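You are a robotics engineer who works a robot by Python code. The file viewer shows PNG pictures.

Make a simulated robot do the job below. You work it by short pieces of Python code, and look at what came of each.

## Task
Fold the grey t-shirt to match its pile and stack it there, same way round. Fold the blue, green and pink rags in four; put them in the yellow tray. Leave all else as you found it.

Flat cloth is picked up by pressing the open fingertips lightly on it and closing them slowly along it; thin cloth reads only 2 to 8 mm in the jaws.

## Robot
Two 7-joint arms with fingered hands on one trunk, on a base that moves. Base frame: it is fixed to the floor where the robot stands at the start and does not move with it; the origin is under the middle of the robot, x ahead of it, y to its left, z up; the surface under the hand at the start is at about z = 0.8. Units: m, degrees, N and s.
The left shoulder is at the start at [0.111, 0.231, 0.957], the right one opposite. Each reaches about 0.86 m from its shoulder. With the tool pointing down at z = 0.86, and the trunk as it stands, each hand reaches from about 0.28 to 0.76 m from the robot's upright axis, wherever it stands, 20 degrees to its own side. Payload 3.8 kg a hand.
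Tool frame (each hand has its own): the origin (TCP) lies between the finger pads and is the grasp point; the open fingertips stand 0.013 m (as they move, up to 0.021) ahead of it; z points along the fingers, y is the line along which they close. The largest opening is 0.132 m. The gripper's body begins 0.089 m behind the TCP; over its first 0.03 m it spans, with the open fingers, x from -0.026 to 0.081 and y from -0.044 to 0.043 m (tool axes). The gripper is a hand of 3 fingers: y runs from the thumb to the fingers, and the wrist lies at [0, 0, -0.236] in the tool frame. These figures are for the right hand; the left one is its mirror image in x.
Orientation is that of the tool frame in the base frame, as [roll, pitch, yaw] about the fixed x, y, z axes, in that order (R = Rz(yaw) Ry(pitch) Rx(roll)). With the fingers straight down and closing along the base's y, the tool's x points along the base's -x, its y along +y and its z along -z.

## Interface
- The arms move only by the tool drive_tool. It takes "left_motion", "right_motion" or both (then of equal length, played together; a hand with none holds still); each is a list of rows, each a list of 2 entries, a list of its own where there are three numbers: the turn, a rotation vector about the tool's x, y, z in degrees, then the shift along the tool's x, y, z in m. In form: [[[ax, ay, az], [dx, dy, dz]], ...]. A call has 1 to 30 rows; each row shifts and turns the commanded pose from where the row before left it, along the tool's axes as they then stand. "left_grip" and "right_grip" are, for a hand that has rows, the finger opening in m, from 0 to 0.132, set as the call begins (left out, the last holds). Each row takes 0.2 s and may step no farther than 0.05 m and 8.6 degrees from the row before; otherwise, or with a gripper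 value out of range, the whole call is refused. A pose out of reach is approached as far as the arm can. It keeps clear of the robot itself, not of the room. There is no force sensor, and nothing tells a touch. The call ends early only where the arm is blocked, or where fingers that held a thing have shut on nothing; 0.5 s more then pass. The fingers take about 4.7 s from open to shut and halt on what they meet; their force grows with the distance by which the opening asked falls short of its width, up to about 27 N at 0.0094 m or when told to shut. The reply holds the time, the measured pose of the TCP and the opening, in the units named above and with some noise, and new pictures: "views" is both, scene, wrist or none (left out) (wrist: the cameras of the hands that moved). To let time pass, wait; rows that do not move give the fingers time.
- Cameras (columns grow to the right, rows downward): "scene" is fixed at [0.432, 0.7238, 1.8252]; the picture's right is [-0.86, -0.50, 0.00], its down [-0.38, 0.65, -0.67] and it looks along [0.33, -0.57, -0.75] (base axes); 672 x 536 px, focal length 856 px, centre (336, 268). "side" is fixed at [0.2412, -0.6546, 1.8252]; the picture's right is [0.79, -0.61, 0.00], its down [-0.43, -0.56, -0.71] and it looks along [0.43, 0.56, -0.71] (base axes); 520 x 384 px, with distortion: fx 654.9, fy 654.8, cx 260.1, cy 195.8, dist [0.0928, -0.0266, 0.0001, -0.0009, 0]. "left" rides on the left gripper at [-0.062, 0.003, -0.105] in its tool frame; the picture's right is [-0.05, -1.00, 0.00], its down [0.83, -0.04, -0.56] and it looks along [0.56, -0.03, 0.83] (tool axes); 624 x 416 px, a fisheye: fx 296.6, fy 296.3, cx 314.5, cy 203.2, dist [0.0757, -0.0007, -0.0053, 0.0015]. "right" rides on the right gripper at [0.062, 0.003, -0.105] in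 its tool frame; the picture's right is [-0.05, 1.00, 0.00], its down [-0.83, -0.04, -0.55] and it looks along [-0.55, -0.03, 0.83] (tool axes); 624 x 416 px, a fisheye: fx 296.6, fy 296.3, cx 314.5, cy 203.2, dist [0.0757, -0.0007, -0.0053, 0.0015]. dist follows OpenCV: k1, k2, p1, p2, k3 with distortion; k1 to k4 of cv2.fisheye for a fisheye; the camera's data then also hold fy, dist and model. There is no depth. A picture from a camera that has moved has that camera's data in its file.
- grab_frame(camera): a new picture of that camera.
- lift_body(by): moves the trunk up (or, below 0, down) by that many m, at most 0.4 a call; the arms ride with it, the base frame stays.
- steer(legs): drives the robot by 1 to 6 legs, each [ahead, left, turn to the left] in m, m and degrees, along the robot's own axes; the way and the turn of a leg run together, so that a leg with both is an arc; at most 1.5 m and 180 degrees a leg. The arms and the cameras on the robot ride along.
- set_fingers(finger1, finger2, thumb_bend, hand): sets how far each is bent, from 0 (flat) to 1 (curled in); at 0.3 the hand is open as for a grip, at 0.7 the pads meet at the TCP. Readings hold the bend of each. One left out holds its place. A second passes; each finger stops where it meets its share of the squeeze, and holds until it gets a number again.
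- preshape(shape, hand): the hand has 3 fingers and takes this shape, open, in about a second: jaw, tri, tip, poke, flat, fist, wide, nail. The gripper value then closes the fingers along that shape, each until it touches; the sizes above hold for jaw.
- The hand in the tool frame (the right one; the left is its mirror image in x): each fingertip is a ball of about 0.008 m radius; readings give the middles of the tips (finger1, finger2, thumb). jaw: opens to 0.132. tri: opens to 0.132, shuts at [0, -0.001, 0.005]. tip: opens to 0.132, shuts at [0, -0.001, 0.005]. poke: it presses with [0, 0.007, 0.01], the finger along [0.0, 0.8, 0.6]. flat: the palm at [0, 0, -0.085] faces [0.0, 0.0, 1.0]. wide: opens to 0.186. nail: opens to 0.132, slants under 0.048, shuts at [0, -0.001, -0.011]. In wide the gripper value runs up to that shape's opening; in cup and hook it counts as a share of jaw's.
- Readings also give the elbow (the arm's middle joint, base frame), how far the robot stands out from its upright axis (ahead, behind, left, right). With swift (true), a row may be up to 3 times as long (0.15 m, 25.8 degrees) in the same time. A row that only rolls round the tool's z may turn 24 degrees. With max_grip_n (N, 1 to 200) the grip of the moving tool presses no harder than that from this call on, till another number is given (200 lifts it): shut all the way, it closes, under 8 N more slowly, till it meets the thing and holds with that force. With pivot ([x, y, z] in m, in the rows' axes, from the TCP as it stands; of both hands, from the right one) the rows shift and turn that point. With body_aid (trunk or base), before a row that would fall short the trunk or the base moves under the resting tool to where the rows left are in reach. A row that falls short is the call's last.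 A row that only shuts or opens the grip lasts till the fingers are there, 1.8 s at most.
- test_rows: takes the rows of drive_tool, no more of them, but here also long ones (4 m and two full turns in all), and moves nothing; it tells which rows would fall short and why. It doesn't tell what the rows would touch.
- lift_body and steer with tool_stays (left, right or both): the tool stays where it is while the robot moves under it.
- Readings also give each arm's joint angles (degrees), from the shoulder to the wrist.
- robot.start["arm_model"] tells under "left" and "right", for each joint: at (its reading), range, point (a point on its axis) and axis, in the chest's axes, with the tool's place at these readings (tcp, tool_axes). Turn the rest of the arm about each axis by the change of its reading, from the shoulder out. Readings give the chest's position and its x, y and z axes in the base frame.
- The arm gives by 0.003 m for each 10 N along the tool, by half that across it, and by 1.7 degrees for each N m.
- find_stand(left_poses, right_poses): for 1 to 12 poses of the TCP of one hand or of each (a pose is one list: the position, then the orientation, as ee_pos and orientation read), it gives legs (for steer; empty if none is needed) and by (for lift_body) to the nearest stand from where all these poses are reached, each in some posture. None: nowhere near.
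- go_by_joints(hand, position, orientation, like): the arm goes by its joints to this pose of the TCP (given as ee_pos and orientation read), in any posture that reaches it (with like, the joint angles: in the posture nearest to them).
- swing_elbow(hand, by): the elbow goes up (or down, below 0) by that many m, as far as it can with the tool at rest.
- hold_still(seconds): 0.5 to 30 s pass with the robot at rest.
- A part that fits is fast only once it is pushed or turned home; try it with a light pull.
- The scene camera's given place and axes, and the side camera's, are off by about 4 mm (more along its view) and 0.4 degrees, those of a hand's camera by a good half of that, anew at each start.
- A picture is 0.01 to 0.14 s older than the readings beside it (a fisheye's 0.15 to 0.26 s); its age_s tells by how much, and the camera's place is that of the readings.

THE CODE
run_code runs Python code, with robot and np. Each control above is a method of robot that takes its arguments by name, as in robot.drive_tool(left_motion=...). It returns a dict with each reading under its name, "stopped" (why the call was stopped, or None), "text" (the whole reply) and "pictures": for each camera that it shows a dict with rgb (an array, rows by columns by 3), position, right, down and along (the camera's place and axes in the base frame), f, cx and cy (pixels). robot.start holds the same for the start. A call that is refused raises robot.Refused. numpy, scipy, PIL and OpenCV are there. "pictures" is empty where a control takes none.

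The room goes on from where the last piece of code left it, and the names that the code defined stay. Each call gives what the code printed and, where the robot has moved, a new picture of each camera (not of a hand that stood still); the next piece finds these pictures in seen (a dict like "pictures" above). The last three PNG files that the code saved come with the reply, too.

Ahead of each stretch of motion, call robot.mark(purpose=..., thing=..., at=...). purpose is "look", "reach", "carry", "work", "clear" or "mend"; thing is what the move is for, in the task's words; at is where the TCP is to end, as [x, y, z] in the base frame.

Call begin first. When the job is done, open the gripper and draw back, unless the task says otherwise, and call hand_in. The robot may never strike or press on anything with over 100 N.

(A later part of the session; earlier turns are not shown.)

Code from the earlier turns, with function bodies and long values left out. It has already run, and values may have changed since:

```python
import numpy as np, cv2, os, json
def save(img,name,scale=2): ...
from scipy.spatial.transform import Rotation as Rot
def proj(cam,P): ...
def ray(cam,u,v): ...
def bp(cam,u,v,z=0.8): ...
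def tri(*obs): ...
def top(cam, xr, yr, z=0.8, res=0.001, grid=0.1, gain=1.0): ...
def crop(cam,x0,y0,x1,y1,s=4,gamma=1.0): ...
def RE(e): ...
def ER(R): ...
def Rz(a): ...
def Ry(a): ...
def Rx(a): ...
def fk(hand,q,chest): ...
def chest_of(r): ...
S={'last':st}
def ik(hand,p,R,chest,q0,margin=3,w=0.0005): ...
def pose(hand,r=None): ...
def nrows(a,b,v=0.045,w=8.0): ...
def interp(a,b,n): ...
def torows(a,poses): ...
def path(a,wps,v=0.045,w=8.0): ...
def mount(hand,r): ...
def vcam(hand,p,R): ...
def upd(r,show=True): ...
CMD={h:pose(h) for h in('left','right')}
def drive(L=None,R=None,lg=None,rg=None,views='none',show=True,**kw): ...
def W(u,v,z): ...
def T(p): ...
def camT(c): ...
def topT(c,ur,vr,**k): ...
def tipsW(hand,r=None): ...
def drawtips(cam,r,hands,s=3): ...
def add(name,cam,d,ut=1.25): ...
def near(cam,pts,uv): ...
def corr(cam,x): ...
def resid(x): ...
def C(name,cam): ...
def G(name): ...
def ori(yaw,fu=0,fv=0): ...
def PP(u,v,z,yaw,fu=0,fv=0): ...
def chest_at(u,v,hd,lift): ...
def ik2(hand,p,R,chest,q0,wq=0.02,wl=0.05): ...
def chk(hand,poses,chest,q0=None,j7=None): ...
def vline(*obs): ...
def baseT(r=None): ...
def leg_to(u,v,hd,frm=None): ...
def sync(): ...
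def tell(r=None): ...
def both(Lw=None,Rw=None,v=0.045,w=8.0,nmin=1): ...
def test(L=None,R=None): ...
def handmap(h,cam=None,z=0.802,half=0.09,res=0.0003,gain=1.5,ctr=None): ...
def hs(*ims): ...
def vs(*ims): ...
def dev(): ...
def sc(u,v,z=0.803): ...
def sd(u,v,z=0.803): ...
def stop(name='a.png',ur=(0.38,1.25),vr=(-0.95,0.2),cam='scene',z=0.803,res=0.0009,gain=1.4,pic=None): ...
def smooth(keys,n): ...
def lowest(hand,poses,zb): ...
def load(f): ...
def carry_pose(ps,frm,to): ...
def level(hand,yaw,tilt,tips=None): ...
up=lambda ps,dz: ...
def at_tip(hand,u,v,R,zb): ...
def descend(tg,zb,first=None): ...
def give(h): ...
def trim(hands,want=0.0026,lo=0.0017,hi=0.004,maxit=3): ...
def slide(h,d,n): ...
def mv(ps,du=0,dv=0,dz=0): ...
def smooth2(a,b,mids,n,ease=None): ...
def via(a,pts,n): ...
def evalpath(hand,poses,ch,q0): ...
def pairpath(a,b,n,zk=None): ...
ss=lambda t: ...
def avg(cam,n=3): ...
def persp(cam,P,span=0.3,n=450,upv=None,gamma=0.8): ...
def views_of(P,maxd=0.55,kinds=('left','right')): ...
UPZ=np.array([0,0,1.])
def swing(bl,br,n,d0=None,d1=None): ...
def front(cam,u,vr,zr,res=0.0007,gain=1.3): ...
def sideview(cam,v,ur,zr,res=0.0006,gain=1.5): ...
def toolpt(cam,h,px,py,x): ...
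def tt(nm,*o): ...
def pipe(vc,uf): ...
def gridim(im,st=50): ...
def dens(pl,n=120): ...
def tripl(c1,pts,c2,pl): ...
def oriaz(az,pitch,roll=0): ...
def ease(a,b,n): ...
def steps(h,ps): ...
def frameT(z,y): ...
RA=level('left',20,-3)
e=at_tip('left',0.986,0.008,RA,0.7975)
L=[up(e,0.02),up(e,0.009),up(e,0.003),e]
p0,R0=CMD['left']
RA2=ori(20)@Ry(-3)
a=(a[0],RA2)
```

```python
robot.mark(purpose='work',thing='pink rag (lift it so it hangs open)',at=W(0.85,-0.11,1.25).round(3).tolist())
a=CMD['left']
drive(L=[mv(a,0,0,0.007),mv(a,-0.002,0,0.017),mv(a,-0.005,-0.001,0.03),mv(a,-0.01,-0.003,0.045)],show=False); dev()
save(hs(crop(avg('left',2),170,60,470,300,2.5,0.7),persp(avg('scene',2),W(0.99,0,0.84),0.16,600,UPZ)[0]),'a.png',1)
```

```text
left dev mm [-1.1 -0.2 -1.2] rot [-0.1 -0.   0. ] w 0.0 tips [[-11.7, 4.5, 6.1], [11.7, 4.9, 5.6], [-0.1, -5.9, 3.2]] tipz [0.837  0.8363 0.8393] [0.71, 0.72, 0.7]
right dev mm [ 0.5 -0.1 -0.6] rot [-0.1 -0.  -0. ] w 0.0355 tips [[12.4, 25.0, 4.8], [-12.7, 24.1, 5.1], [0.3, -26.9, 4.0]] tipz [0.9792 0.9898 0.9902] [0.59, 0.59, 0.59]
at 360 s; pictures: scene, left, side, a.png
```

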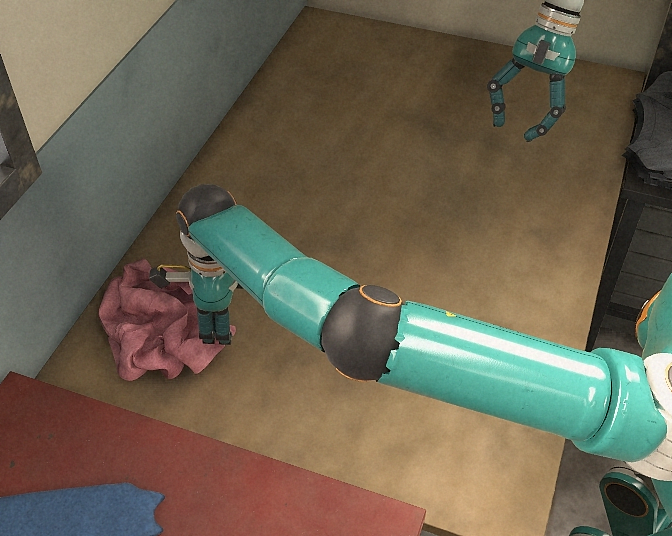

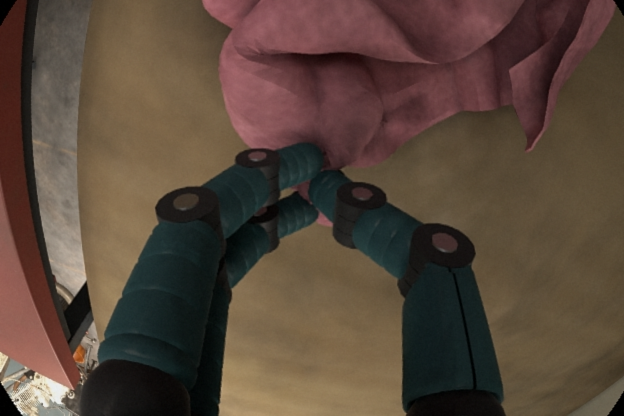

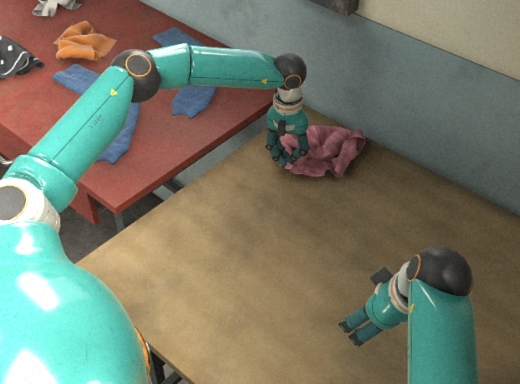

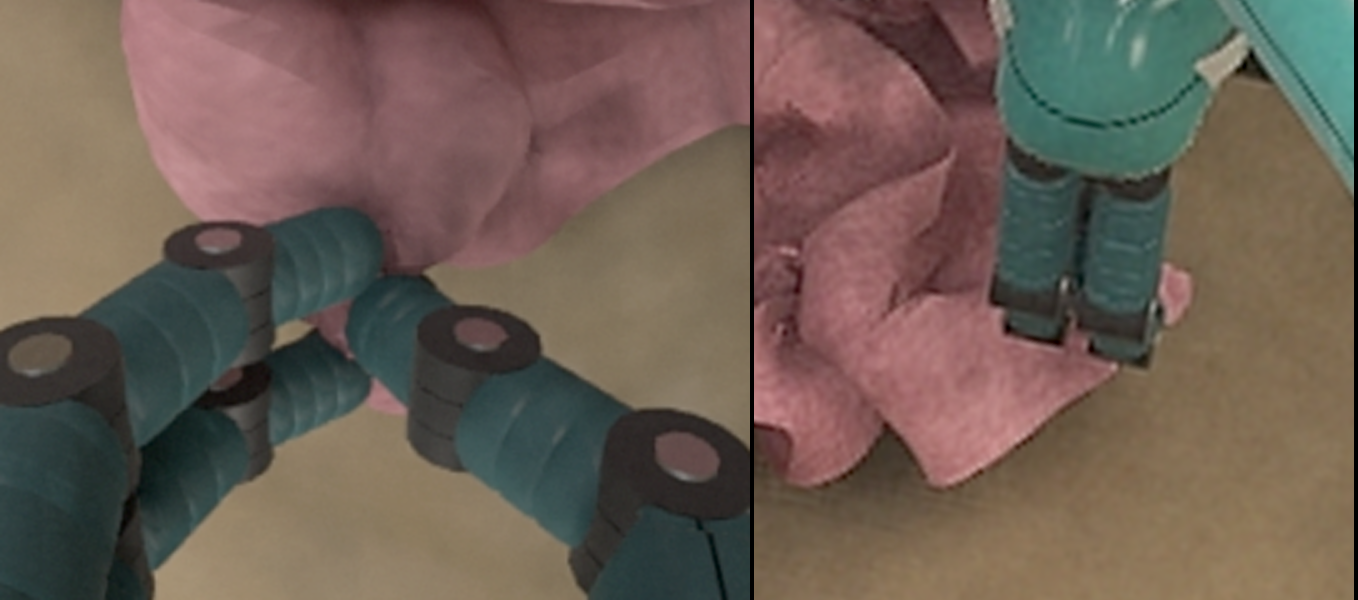

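```python
L=smooth2(CMD['left'],PP(0.77,-0.09,1.13,15,16,-6),[(0.92,-0.025,0.965)],14)
print(steps('left',L))
if test(L=L):
    drive(L=L,show=False)
    cs=G('scene'); m=(cs['rgb'][...,0].astype(int)-cs['rgb'][...,1]>25)&(cs['rgb'][...,2].astype(int)-cs['rgb'][...,1]>-6)
    save(hs(persp(cs,W(0.80,-0.07,0.98),0.5,600,UPZ)[0],crop(G('left'),120,0,520,300,2,0.7)),'a.png',1); tell()
```

```text
(np.float64(1.1), np.float64(0.04))
every row is in reach
base T [  0.249  -0.122 -15.6  ] out [0.54, 0.28, 0.48, 0.56] stopped None t 364.2 chest z 1.0499
  l [ 0.7694 -0.0905  1.1297] z [ 0.27 -0.1  -0.96] y [-0.24  0.96 -0.16] w 0.0 elb [0.63 0.2  1.25] q [156, 74, -85, 100, -67, 98, 2]
  r [ 0.6605 -0.4204  0.9994] z [ 0.14  0.42 -0.9 ] y [-0.99  0.11 -0.1 ] w 0.0355 elb [ 0.36 -0.66  1.18] q [141, 88, -94, 109, -50, 73, 36]
at 364 s; pictures: scene, left, side, a.png
```

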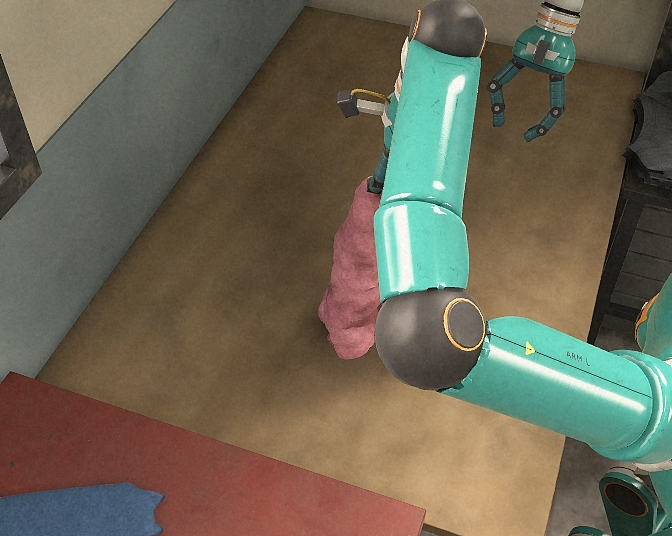

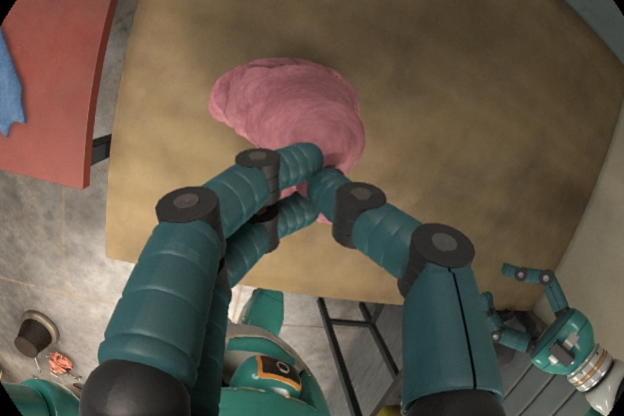

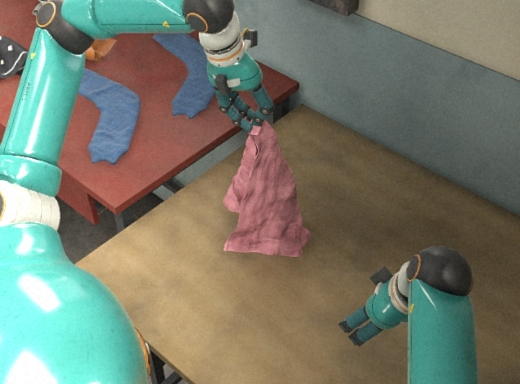

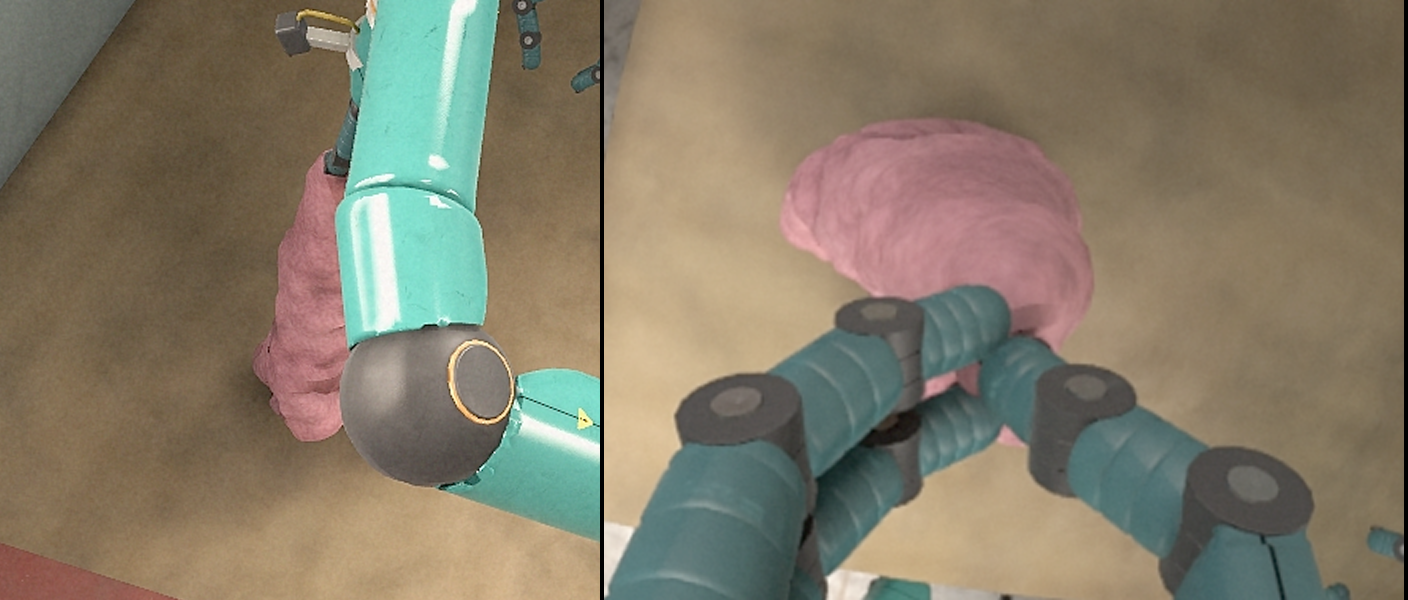

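```python
r=robot.lift_body(by=0.12); upd(r,False); sync()
B2=(0.165,-0.11,0)
r=robot.steer(legs=[leg_to(*B2)],tool_stays='left'); upd(r,False); sync(); tell()
cr=G('right'); cs=G('scene'); cd=G('side'); cl=G('left')
PH=W(0.76,-0.09,1.05)
V=[persp(c,PH,0.44,760,UPZ,gamma=0.75) for c in(cr,cs,cd)]
save(hs(*[gridim(v[0])[:,130:-130] for v in V]),'a.png',1)
```

```text
base T [ 0.169 -0.107 -0.2  ] out [0.65, 0.28, 0.3, 0.54] stopped None t 371.9 chest z 1.1749
  l [ 0.774  -0.0914  1.2485] z [ 0.28 -0.1  -0.95] y [-0.23  0.96 -0.17] w 0.0 elb [0.49 0.09 1.34] q [124, 27, -65, 38, -88, 100, -35]
  r [ 0.6455 -0.287   1.1189] z [ 0.02  0.44 -0.9 ] y [-0.98 -0.16 -0.1 ] w 0.0355 elb [ 0.42 -0.58  1.26] q [95, 73, -61, 95, -61, 84, 37]
at 372 s; pictures: scene, right, left, side, a.png
```

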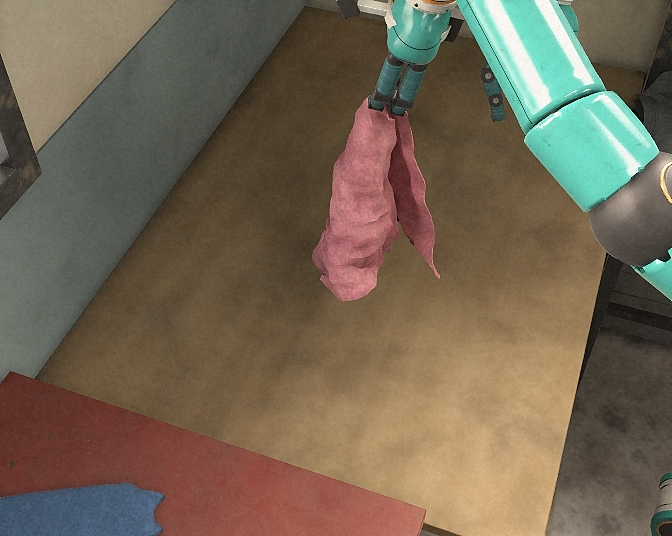

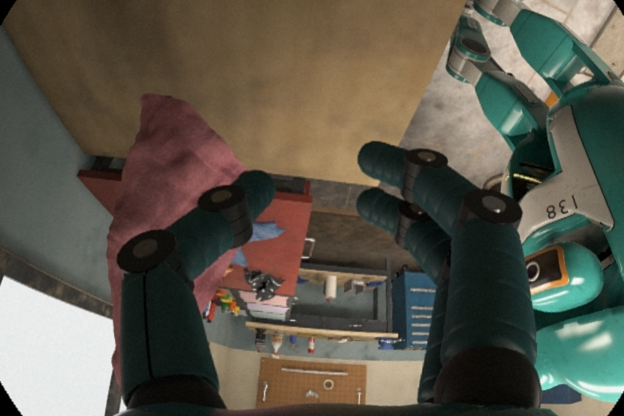

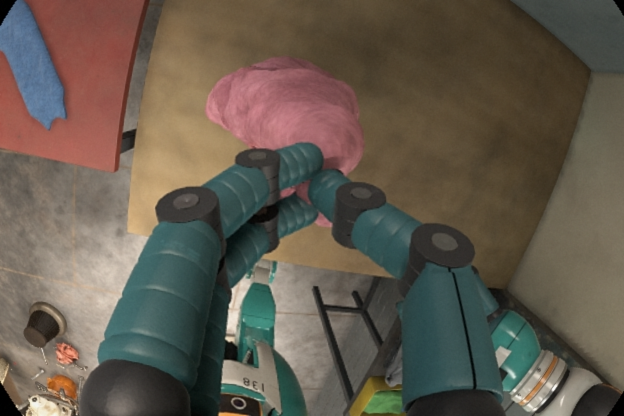

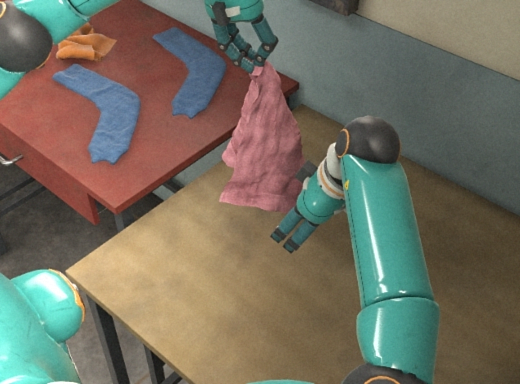

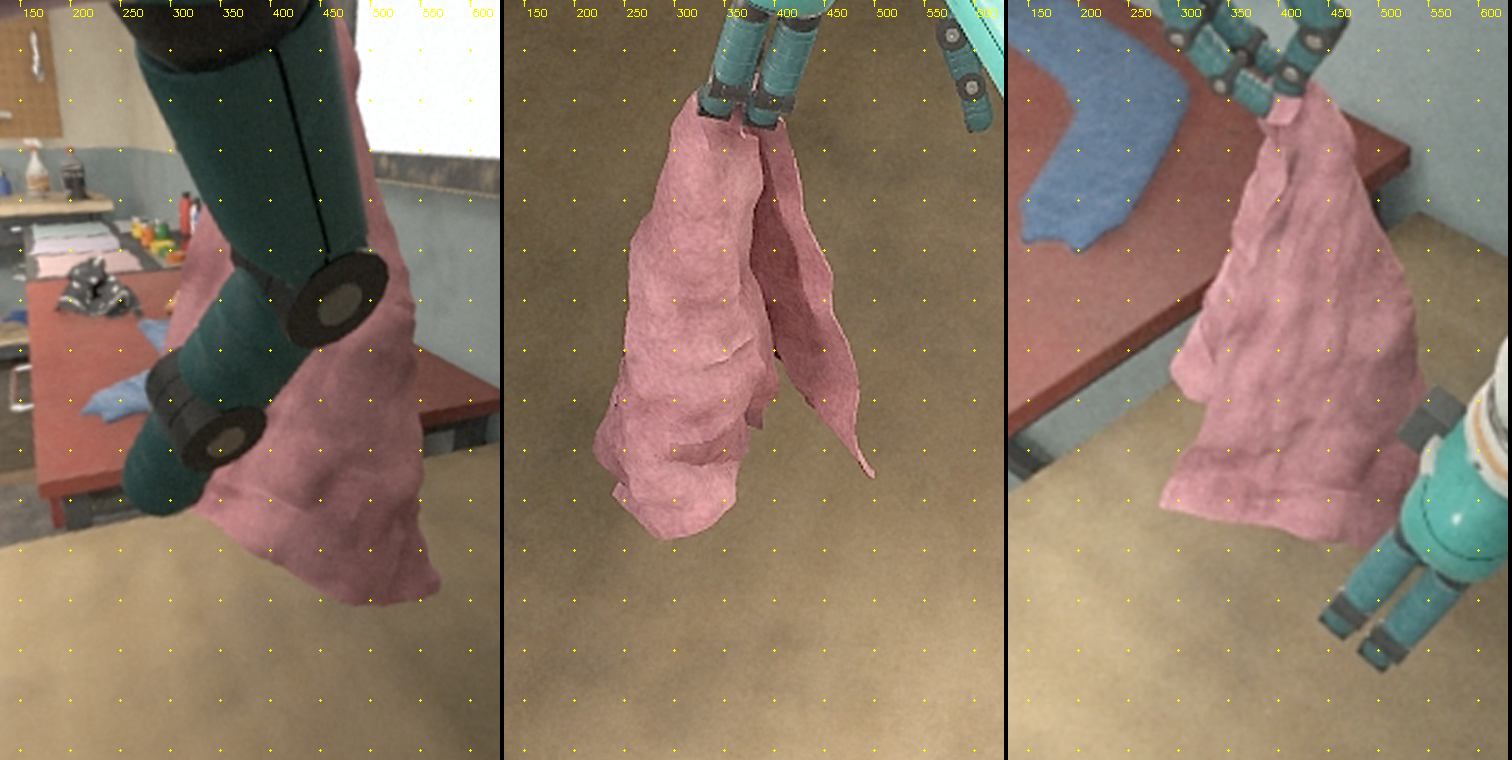

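```python
cs=G('scene'); cd=G('side')
P0=W(*tt('c',(V[1][1],499,477),(V[2][1],282,507)))
a,va=persp(cs,P0+np.array([0.02,0,0.03]),0.16,640,UPZ,gamma=0.75); b,vb=persp(cd,P0+np.array([0.02,0,0.03]),0.16,640,UPZ,gamma=0.75)
save(hs(gridim(a),gridim(b)),'a.png',1)
print(np.linalg.norm(P0-pose('left')[0]))
```

```text
c [ 0.6849 -0.0831  0.9961] [0.0001 0.0001]
0.26772979429327887
at 373 s; pictures: a.png
```

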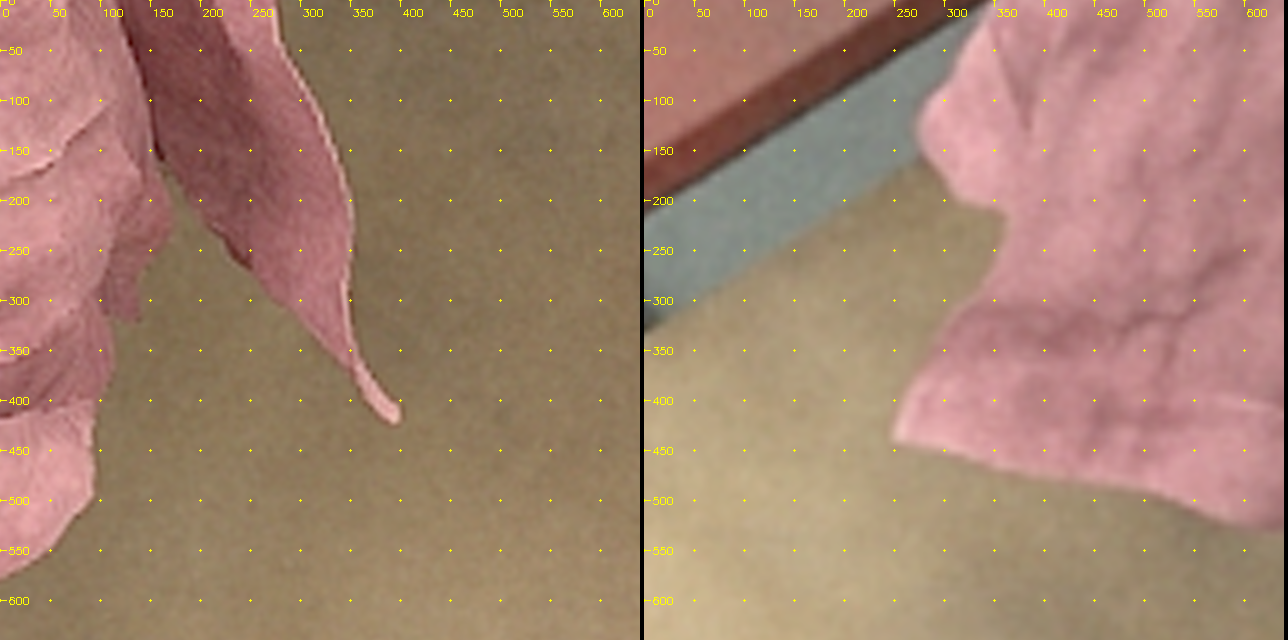

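```python
K0=tt('tip',(va,398,421),(vb,250,441))
print('up hem'); Hu=tripl(vb,[(268,390),(300,335),(345,280),(365,215),(380,130)],va,[(398,420),(375,392),(355,360),(343,300),(351,220),(335,135),(285,55)])
print('bottom hem'); Hb=tripl(vb,[(290,452),(320,460),(400,475),(500,490)],va,[(398,421),(365,398),(345,368),(300,320),(250,270),(200,215),(160,160)])
e1=Hu[1]-K0; e2=Hb[2]-K0; n_=np.cross(e1,e2); print((e1/np.linalg.norm(e1)).round(2),(e2/np.linalg.norm(e2)).round(2),(n_/np.linalg.norm(n_)).round(2))
```

```text
tip [ 0.6835 -0.0834  0.9961] [0.0004 0.0004]
up hem
   (268, 390) [373. 389.] [ 0.69  -0.082  1.008] 0.0002
   (300, 335) [348. 325.] [ 0.698 -0.087  1.026] 0.0
   (345, 280) [350. 213.] [ 0.7   -0.1    1.052] 0.0
   (365, 215) [337. 144.] [ 0.704 -0.103  1.073] 0.0001
   (380, 130) [304.  86.] [ 0.711 -0.1    1.094] 0.0002
bottom hem
   (290, 452) [378. 407.] [ 0.69  -0.09   0.992] 0.0
   (320, 460) [362. 394.] [ 0.695 -0.096  0.99 ] 0.0001
   (400, 475) [328. 350.] [ 0.708 -0.112  0.987] 0.0001
   (500, 490) [278. 298.] [ 0.725 -0.131  0.983] 0.0
[ 0.43 -0.1   0.9 ] [ 0.63 -0.74 -0.23] [ 0.69  0.68 -0.26]
at 373 s; pictures: none, as the robot has not moved
```

```python
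RG=frameT((0.76,-0.47,-0.45),(-0.58,-0.80,0.08)); print(T(RG[:,0]).round(2),T(RG[:,1]).round(2),T(RG[:,2]).round(2))
Gk=np.array([0.7018,-0.0971,1.0095]); zt=T(RG[:,2]); yt=T(RG[:,1]); hz=np.array([0.80,-0.60,0])
end=Gk-0.004*zt
pre=(W(*(end-0.048*hz+np.array([0,0,0.004]))),RG)
R_=smooth2(CMD['right'],pre,[(0.625,-0.16,1.06)],14); print(steps('right',R_))
chk('right',R_[3::5]+[(W(*end),RG)],chest_of(S['last']),S['last']['right_joint angles'])
robot.mark(purpose='reach',thing='pink rag (neighbouring corner)',at=W(*end).round(3).tolist())
if test(R=R_+[(W(*end),RG)]):
    drive(R=R_,rg=0.035,show=False); tell()
    cr=G('right'); cs=G('scene')
    Pc=W(0.69,-0.088,1.005)
    a,va2=persp(cr,Pc,0.12,600,UPZ,gamma=0.7); b,vb2=persp(cs,Pc,0.16,600,UPZ,gamma=0.7)
    save(hs(gridim(a),gridim(b)),'a.png',1)
```

```text
[ 0.4  -0.2   0.89] [-0.51 -0.86  0.04] [ 0.76 -0.47 -0.45]
(np.float64(7.0), np.float64(0.023))
  r [ 0.628 -0.21   1.083] [113.  60. -80. 108. -78.  81.  48.] err 0.000 0.0 elbow [ 0.46 -0.5   1.31] wrist [ 0.58 -0.23  1.31] 
  r [ 0.628 -0.13   1.046] [129.  32. -99. 105. -92.  85.  57.] err 0.000 0.0 elbow [ 0.49 -0.34  1.36] wrist [ 0.51 -0.06  1.24] 
  r [ 0.66  -0.066  1.015] [ 133.    2. -114.   89. -102.   91.   50.] err 0.000 0.0 elbow [ 0.46 -0.18  1.32] wrist [0.48 0.04 1.12] 
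  r [ 0.699 -0.095  1.011] [ 129.    7. -116.   88. -107.   89.   47.] err 0.000 0.0 elbow [ 0.48 -0.21  1.31] wrist [0.52 0.02 1.12] 
every row is in reach
base T [ 0.169 -0.107 -0.2  ] out [0.65, 0.28, 0.3, 0.32] stopped None t 376.1 chest z 1.1748
  l [ 0.7733 -0.0914  1.249 ] z [ 0.28 -0.1  -0.95] y [-0.23  0.96 -0.17] w 0.0 elb [0.49 0.09 1.34] q [124, 27, -65, 38, -88, 100, -34]
  r [ 0.6604 -0.0663  1.016 ] z [ 0.76 -0.47 -0.44] y [-0.51 -0.86  0.04] w 0.0355 elb [ 0.48 -0.2   1.29] q [125, 5, -107, 89, -110, 100, 47]
at 376 s; pictures: scene, right, side, a.png
```

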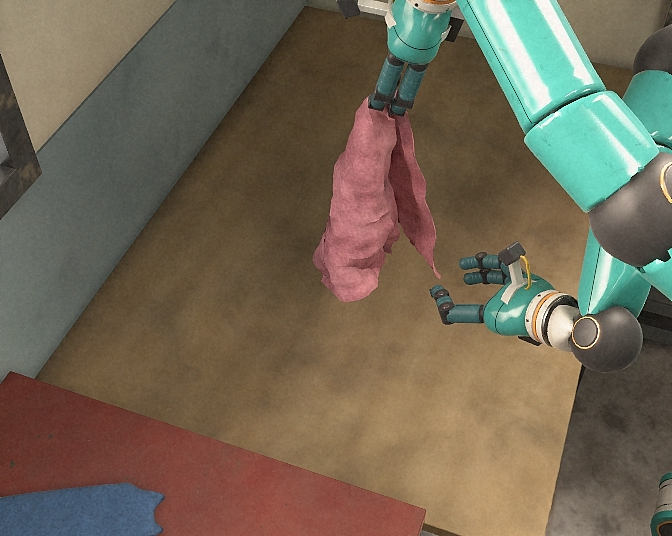

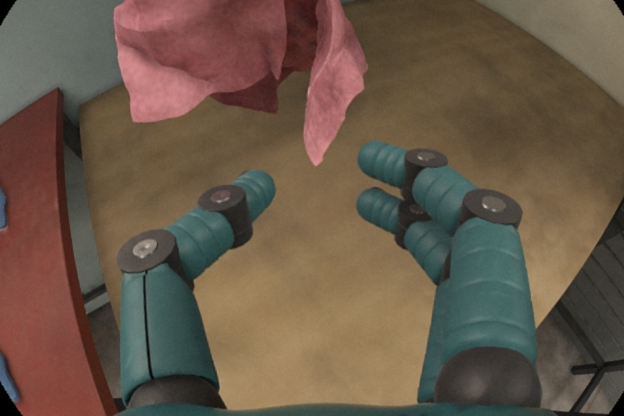

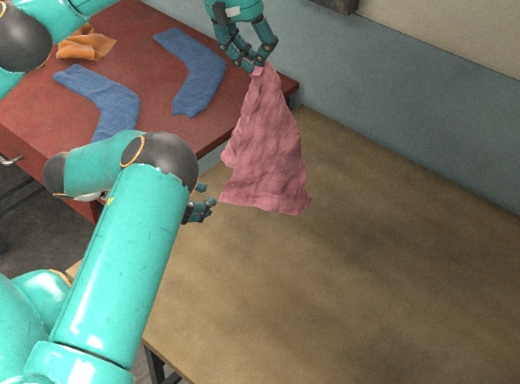

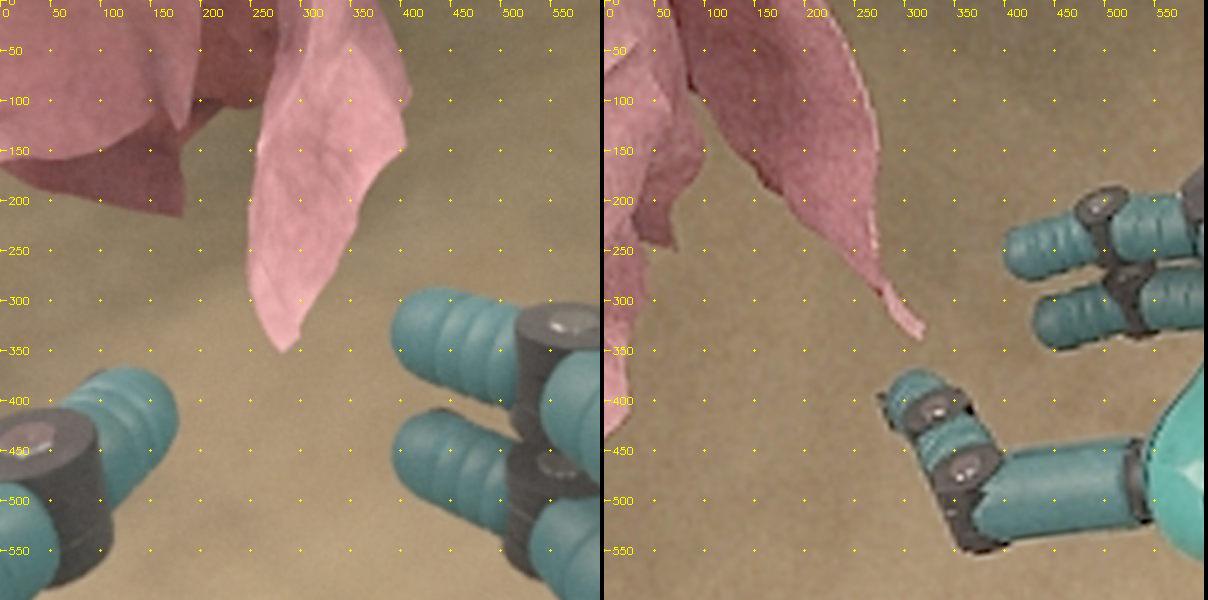

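```python
K1=tt('tip',(va2,283,351),(vb2,319,335)); tt('tip rs',(va2,283,351),(G('side'),219.5,200.5))
print([proj(vb2,t).round() for t in tipsW('right')])
d=K1-K0; print('shift',d.round(4))
end2=end+0.7*d
R_=interp(CMD['right'],(W(*end2),RG),3)
drive(R=R_,show=False); tell()
cr=G('right'); cs=G('scene')
P,e=tri((va2,283,351),(vb2,319,335)); p,R=pose('right'); print('tip in tool',(R.T@(P-p)).round(4),proj(cr,P))
save(hs(crop(cr,200,60,460,280,3,0.7),persp(cs,Pc,0.16,660,UPZ,gamma=0.7)[0]),'a.png',1)
```

```text
tip [ 0.6832 -0.0795  1.0018] [0. 0.]
tip rs [ 0.6878 -0.0825  0.9943] [0.0003 0.0003]
[array([430., 252.]), array([459., 330.]), array([317., 406.])]
shift [-0.0002  0.0039  0.0057]
base T [ 0.169 -0.107 -0.2  ] out [0.65, 0.28, 0.3, 0.31] stopped None t 377.4 chest z 1.1748
  l [ 0.7736 -0.0917  1.2486] z [ 0.28 -0.1  -0.95] y [-0.23  0.96 -0.17] w 0.0 elb [0.49 0.09 1.34] q [124, 27, -65, 38, -88, 100, -34]
  r [ 0.6986 -0.0932  1.0145] z [ 0.76 -0.47 -0.45] y [-0.51 -0.86  0.04] w 0.0355 elb [ 0.49 -0.23  1.29] q [124, 10, -109, 88, -114, 96, 44]
tip in tool [-0.0203 -0.0044 -0.0125] [310.36469636 250.75116977]
at 377 s; pictures: scene, right, side, a.png
```

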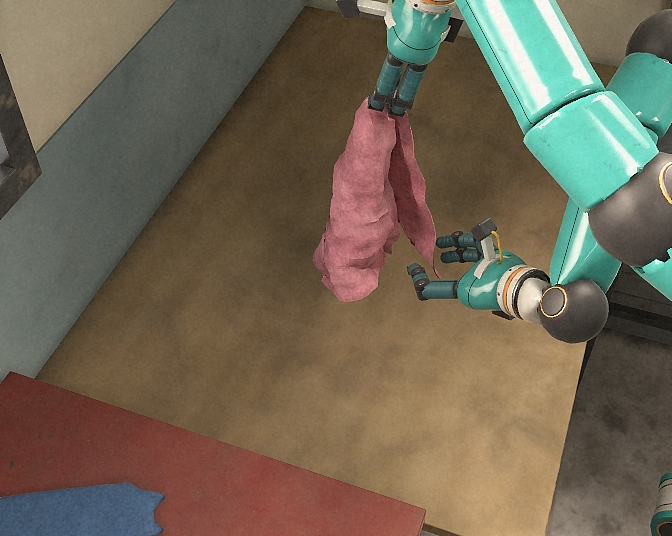

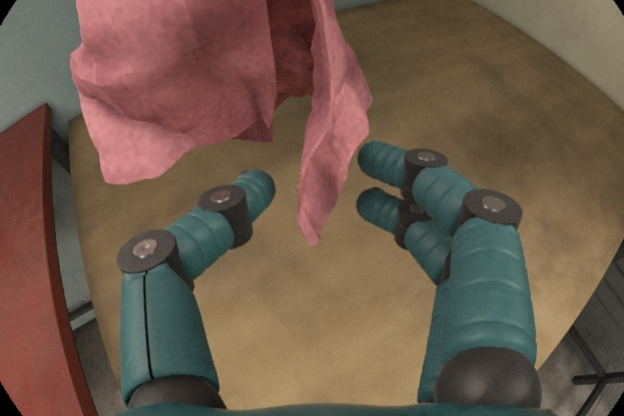

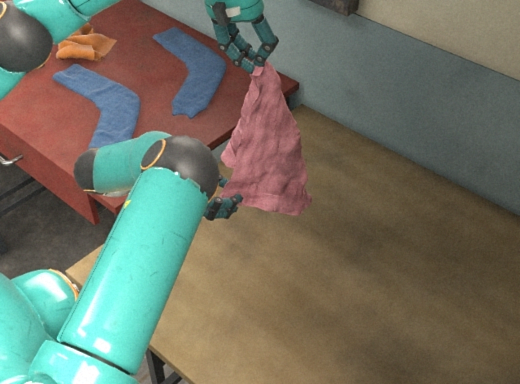

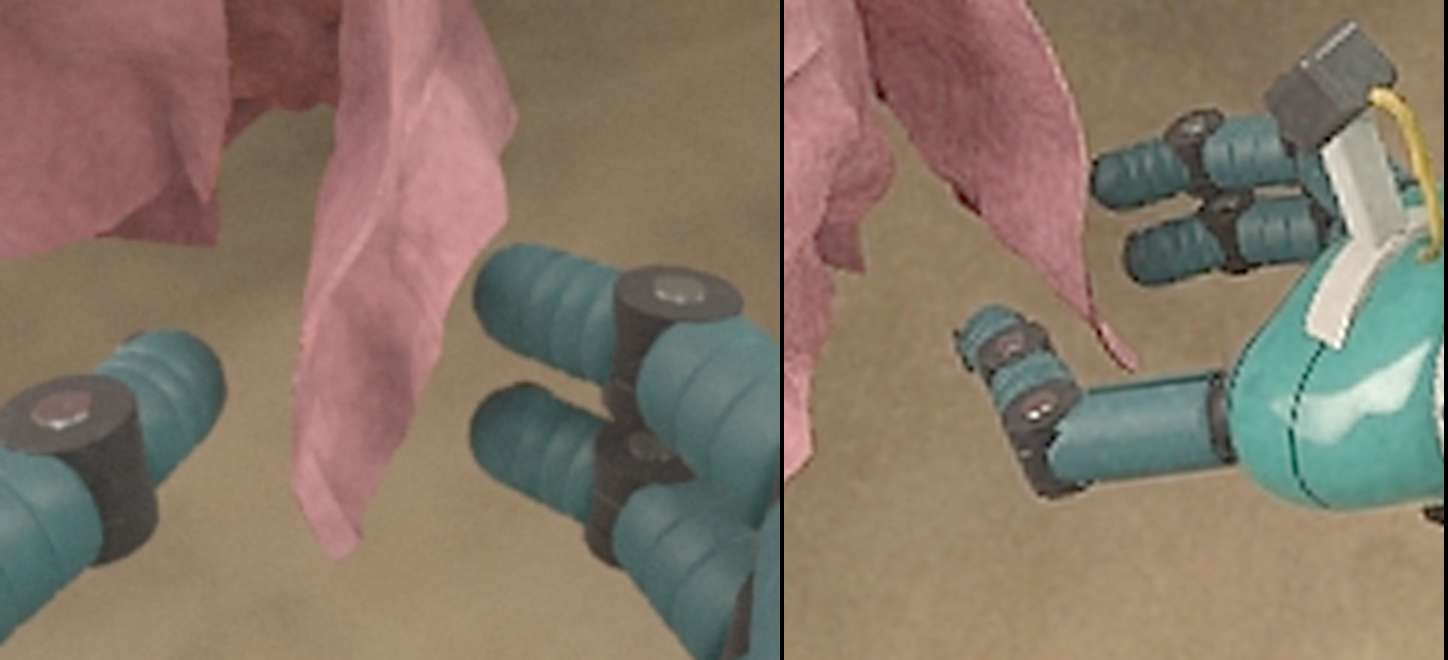

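```python
P,e=tri((va2,283,351),(cr,313,246)); print('tip in tool',(R.T@(P-p)).round(4),e)
p0,R0=CMD['right']; a=(p0+R0@np.array([-0.003,0.001,0.001]),R0)
drive(R=[a]*9,rg=0.0,show=False,max_grip_n=200); dev()
save(crop(G('right'),200,60,460,280,3,0.7),'a.png',1)
print('span',np.linalg.norm(pose('left')[0]-pose('right')[0]))
L,R=swing(PP(0.80,-0.04,1.135,-90,24,-25),PP(0.80,-0.283,1.14,270,24,15),17)
print(steps('left',L),steps('right',R))
chk('left',L[4::4],chest_of(S['last']),S['last']['left_joint angles']); chk('right',R[4::4],chest_of(S['last']),S['last']['right_joint angles'])
ok=test(L,R)
```

```text
tip in tool [-0.0235 -0.004  -0.0058] [0.0005 0.0005]
left dev mm [-0.5 -0.   0.2] rot [ 0.1 -0.1 -0.1] w 0.0 tips [[-11.7, 4.5, 6.1], [11.7, 4.9, 5.6], [0.1, -6.2, 4.9]] tipz [1.237  1.2316 1.2371] [0.71, 0.72, 0.7]
right dev mm [-0.1 -0.3 -0.1] rot [-0.1  0.1 -0. ] w 0.0 tips [[12.3, 3.8, 5.5], [-11.6, 2.7, 5.9], [-0.2, -5.4, 3.3]] tipz [1.0128 0.9912 1.0022] [0.71, 0.72, 0.7]
span 0.24849315885955486
(np.float64(6.1), np.float64(0.011)) (np.float64(6.7), np.float64(0.016))
  l [ 0.787 -0.059  1.233] [123.  40. -77.  57. -79.  86. -59.] err 0.000 0.0 elbow [0.49 0.16 1.35] wrist [ 0.7  -0.02  1.45] 
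  l [ 0.794 -0.042  1.208] [120.  47. -79.  67. -78.  76. -81.] err 0.000 0.0 elbow [0.48 0.21 1.33] wrist [0.69 0.01 1.41] 
  l [ 0.798 -0.034  1.174] [ 114.   52.  -77.   74.  -79.   69. -106.] err 0.000 0.0 elbow [0.48 0.24 1.31] wrist [0.7  0.04 1.37] 
  l [ 0.8   -0.04   1.135] [ 106.   52.  -72.   76.  -79.   65. -132.] err 0.000 0.0 elbow [0.49 0.25 1.27] wrist [0.71 0.06 1.33] 
  r [ 0.722 -0.167  1.032] [ 124.   35. -112.  113. -131.   79.   17.] err 0.000 0.0 elbow [ 0.5  -0.37  1.33] wrist [ 0.52 -0.13  1.16] 
  r [ 0.745 -0.216  1.061] [ 117.   58. -102.  116. -130.   63.  -27.] err 0.000 0.0 elbow [ 0.47 -0.49  1.32] wrist [ 0.56 -0.23  1.21] 
  r [ 0.772 -0.256  1.097] [ 111.   67.  -89.  103. -102.   54.  -86.] err 0.000 0.0 elbow [ 0.44 -0.54  1.3 ] wrist [ 0.63 -0.3   1.28] 
  r [ 0.8   -0.283  1.14 ] [ 108.   60.  -77.   76.  -79.   72. -139.] err 0.000 0.0 elbow [ 0.46 -0.51  1.29] wrist [ 0.7  -0.34  1.35] 
every row is in reach
at 380 s; pictures: scene, right, side, a.png
```

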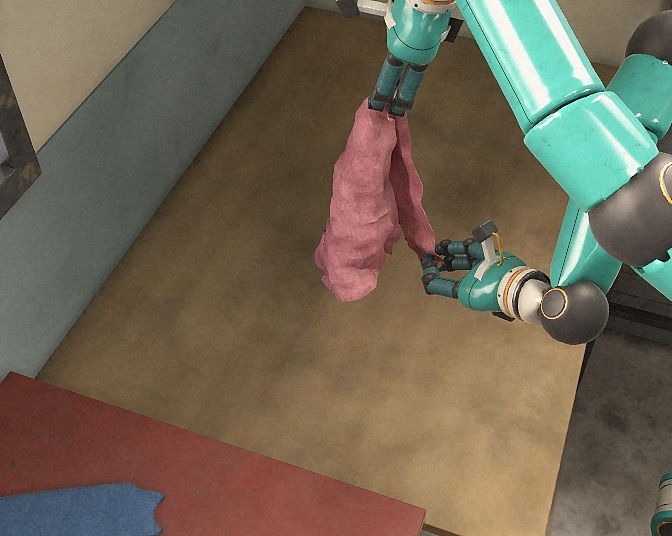

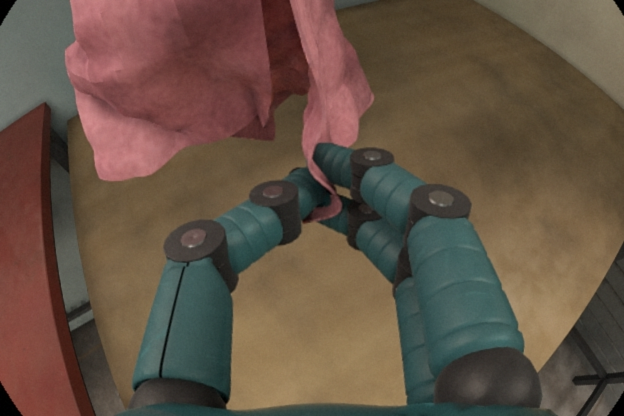

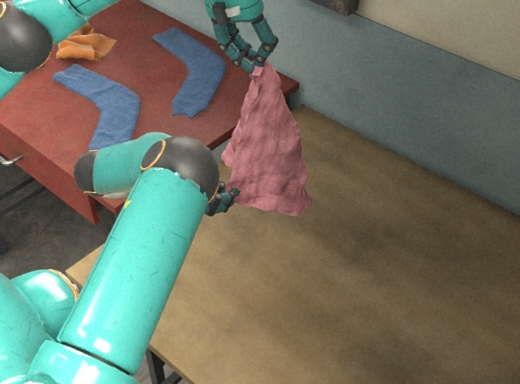

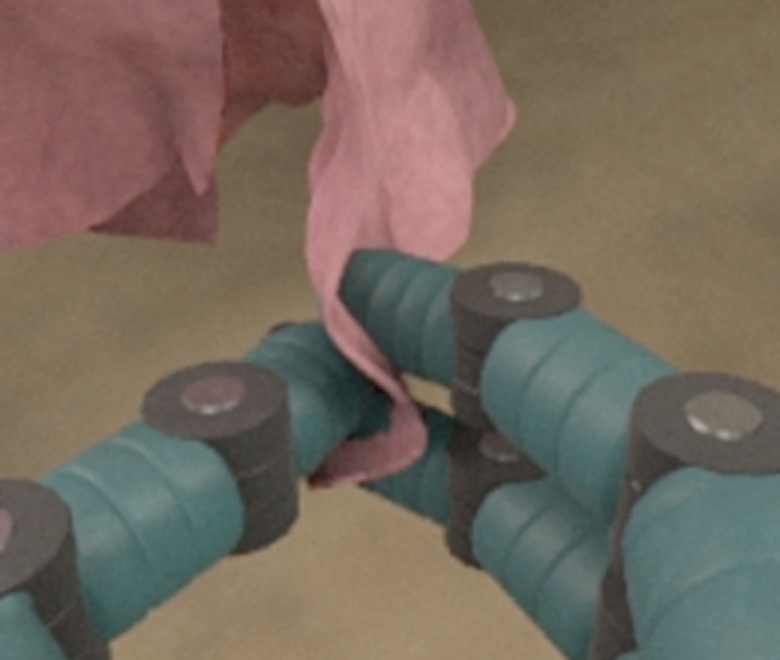

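```python
n=len(L); R2=[]
for k_,(pl_,pr_) in enumerate(zip(L,R)):
    t=(k_+1)/n; x=pr_[0]-pl_[0]; l=np.linalg.norm(x); x=x+W(-0.035*np.sin(np.pi*t)**1.0,0,0); R2.append((pl_[0]+x/np.linalg.norm(x)*l,pr_[1]))
robot.mark(purpose='work',thing='pink rag (spread it)',at=W(0.80,-0.04,1.135).round(3).tolist())
print(steps('right',R2))
if test(L,R2):
    drive(L=L,R=R2,show=False); dev(); tell()
    cs=G('scene'); cl=G('left'); cr=G('right'); cd=G('side')
    save(hs(crop(cl,200,40,440,280,2.7,0.65),crop(cr,200,40,440,280,2.7,0.65)),'a.png',1)
    save(hs(sideview(cs,-0.025,(0.66,0.94),(0.78,1.2),res=0.0007,gain=1.4),front(cd,0.80,(-0.4,0.1),(0.78,1.2))),'b.png',1)
```

```text
(np.float64(6.7), np.float64(0.018))
every row is in reach
left dev mm [ 0.2 -0.3  0.3] rot [-0.1 -0.  -0.2] w 0.0 tips [[-11.2, 2.2, 5.6], [11.7, 4.9, 5.6], [0.1, -6.2, 4.9]] tipz [1.1282 1.1198 1.1208] [0.72, 0.71, 0.7]
right dev mm [0.3 0.2 0.5] rot [-0.   0.   0.3] w 0.0 tips [[12.1, 1.5, 5.4], [-11.8, 3.8, 6.3], [0.2, -1.4, 2.1]] tipz [1.1314 1.1255 1.1301] [0.72, 0.71, 0.7]
base T [ 0.169 -0.107 -0.2  ] out [0.66, 0.28, 0.44, 0.46] stopped None t 384.1 chest z 1.1749
  l [ 0.8002 -0.0403  1.1353] z [ 0.4  -0.41 -0.82] y [0.91 0.09 0.39] w 0.0 elb [0.5  0.25 1.24] q [98, 49, -58, 76, -89, 73, -131]
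  r [ 0.8003 -0.2828  1.1405] z [ 0.4   0.25 -0.88] y [ 0.91 -0.06  0.4 ] w 0.0 elb [ 0.44 -0.49  1.36] q [126, 60, -108, 76, -58, 57, -145]
at 384 s; pictures: scene, right, left, side, a.png, b.png
```

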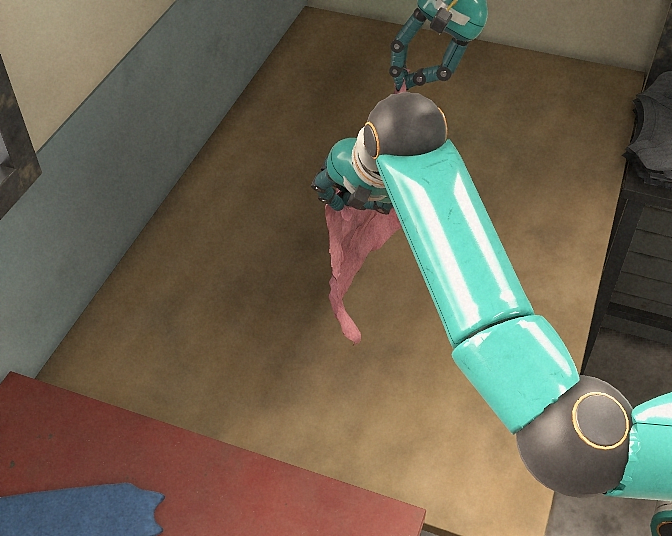

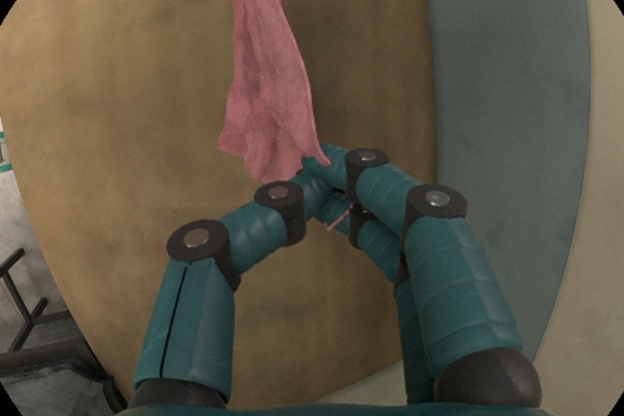

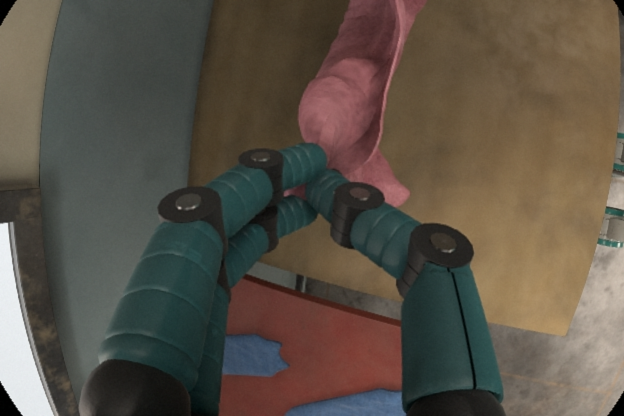

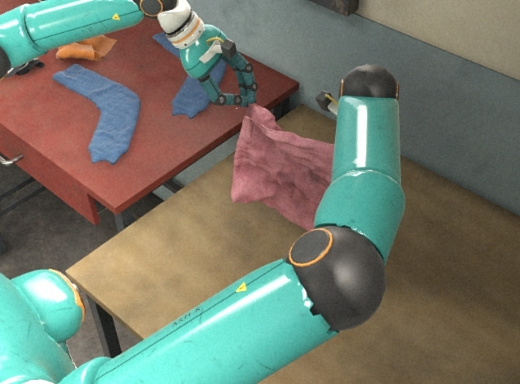

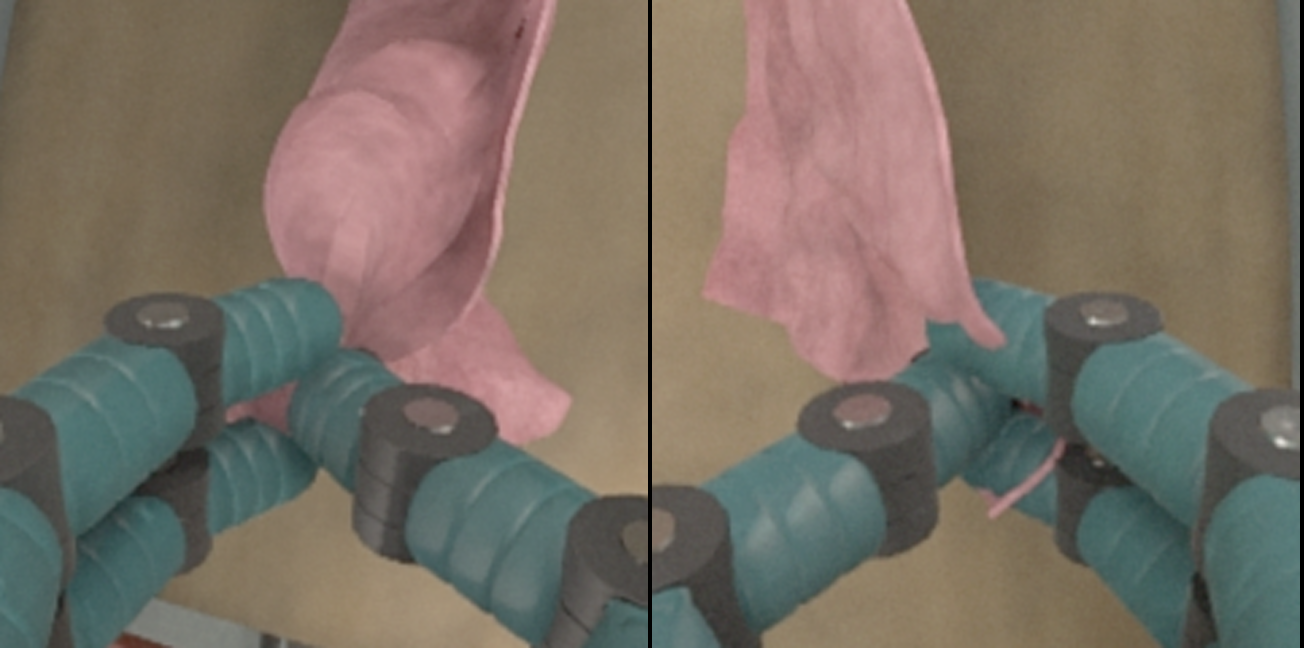

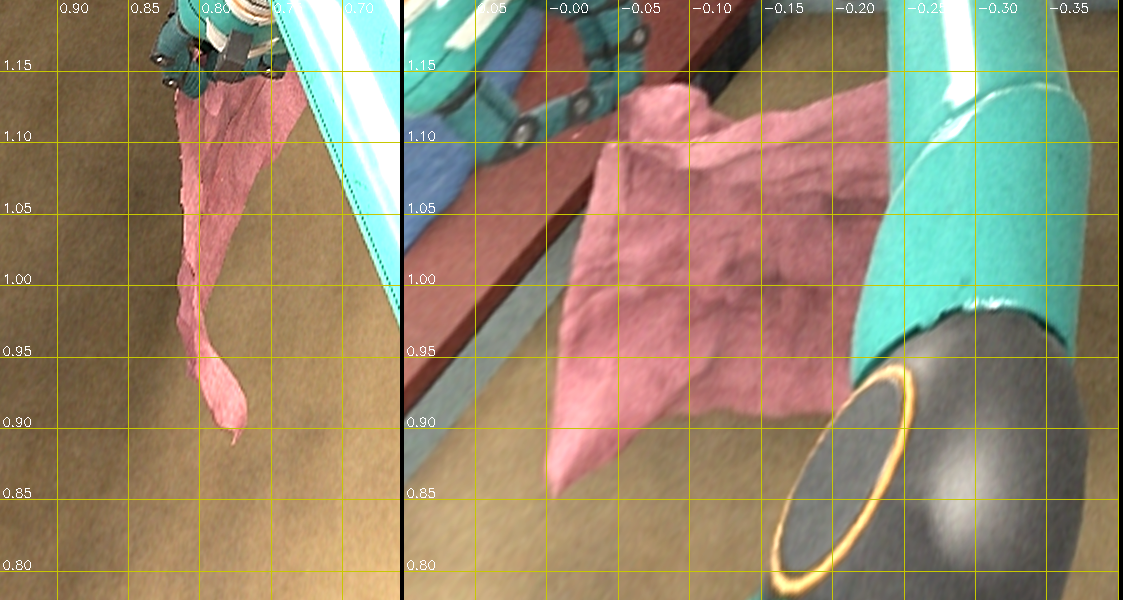

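```python
vc=-0.162; vl,vr=vc+0.125,vc-0.125
kk=[(0.80,1.135,24,25,15),(0.86,1.105,29,24,14),(0.865,1.062,29,22,13),(0.815,1.036,26,20,12),(0.755,1.01,23,18,11),(0.69,0.955,20,16,10),(0.625,0.893,16,14,8),(0.56,0.848,12,12,6)]
kL=[(u,vl,z,-90,fu,-f1) for u,z,fu,f1,f2 in kk]; kR=[(u,vr,z+0.003,270,fu,f2) for u,z,fu,f1,f2 in kk]
L=smooth(kL,18); R=smooth(kR,18); print(steps('left',L))
robot.mark(purpose='work',thing='pink rag (lay it flat)',at=W(0.56,vl,0.848).round(3).tolist())
if test(L,R):
    r=drive(L=L,R=R,show=False); dev(); tell()
    k=dict(ur=(0.48,0.94),vr=(-0.40,0.06),res=0.0009,z=0.805,gain=1.4)
    save(vs(hs(stop(None,cam='right',**k),stop(None,cam='left',**k)),hs(stop(None,cam='scene',**k),stop(None,cam='side',**k))),'a.png',1)
```

```text
(np.float64(2.8), np.float64(0.035))
every row is in reach
left dev mm [ 1.  -0.1  0.7] rot [-0.2 -0.1  0.1] w 0.0 tips [[-12.6, 3.5, 6.3], [11.7, 4.9, 5.6], [0.1, -5.0, 3.6]] tipz [0.838  0.8339 0.8362] [0.72, 0.71, 0.7]
right dev mm [-0.9 -0.1  0.3] rot [0.  0.1 0.3] w 0.0 tips [[12.1, 1.5, 5.4], [-12.3, 4.4, 6.3], [0.2, -1.4, 2.1]] tipz [0.8396 0.8368 0.841 ] [0.72, 0.71, 0.7]
base T [ 0.169 -0.107 -0.2  ] out [0.44, 0.28, 0.48, 0.49] stopped None t 389.1 chest z 1.1755
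  l [ 0.561  -0.0371  0.8487] z [ 0.21 -0.21 -0.96] y [0.98 0.02 0.21] w 0.0 elb [0.47 0.3  1.12] q [74, 53, -76, 123, -119, 70, -91]
  r [ 0.5591 -0.2871  0.8513] z [ 0.21  0.11 -0.97] y [ 0.98 -0.02  0.21] w 0.0 elb [ 0.46 -0.52  1.29] q [112, 62, -125, 127, -114, 41, -83]
at 389 s; pictures: scene, right, left, side, a.png
```

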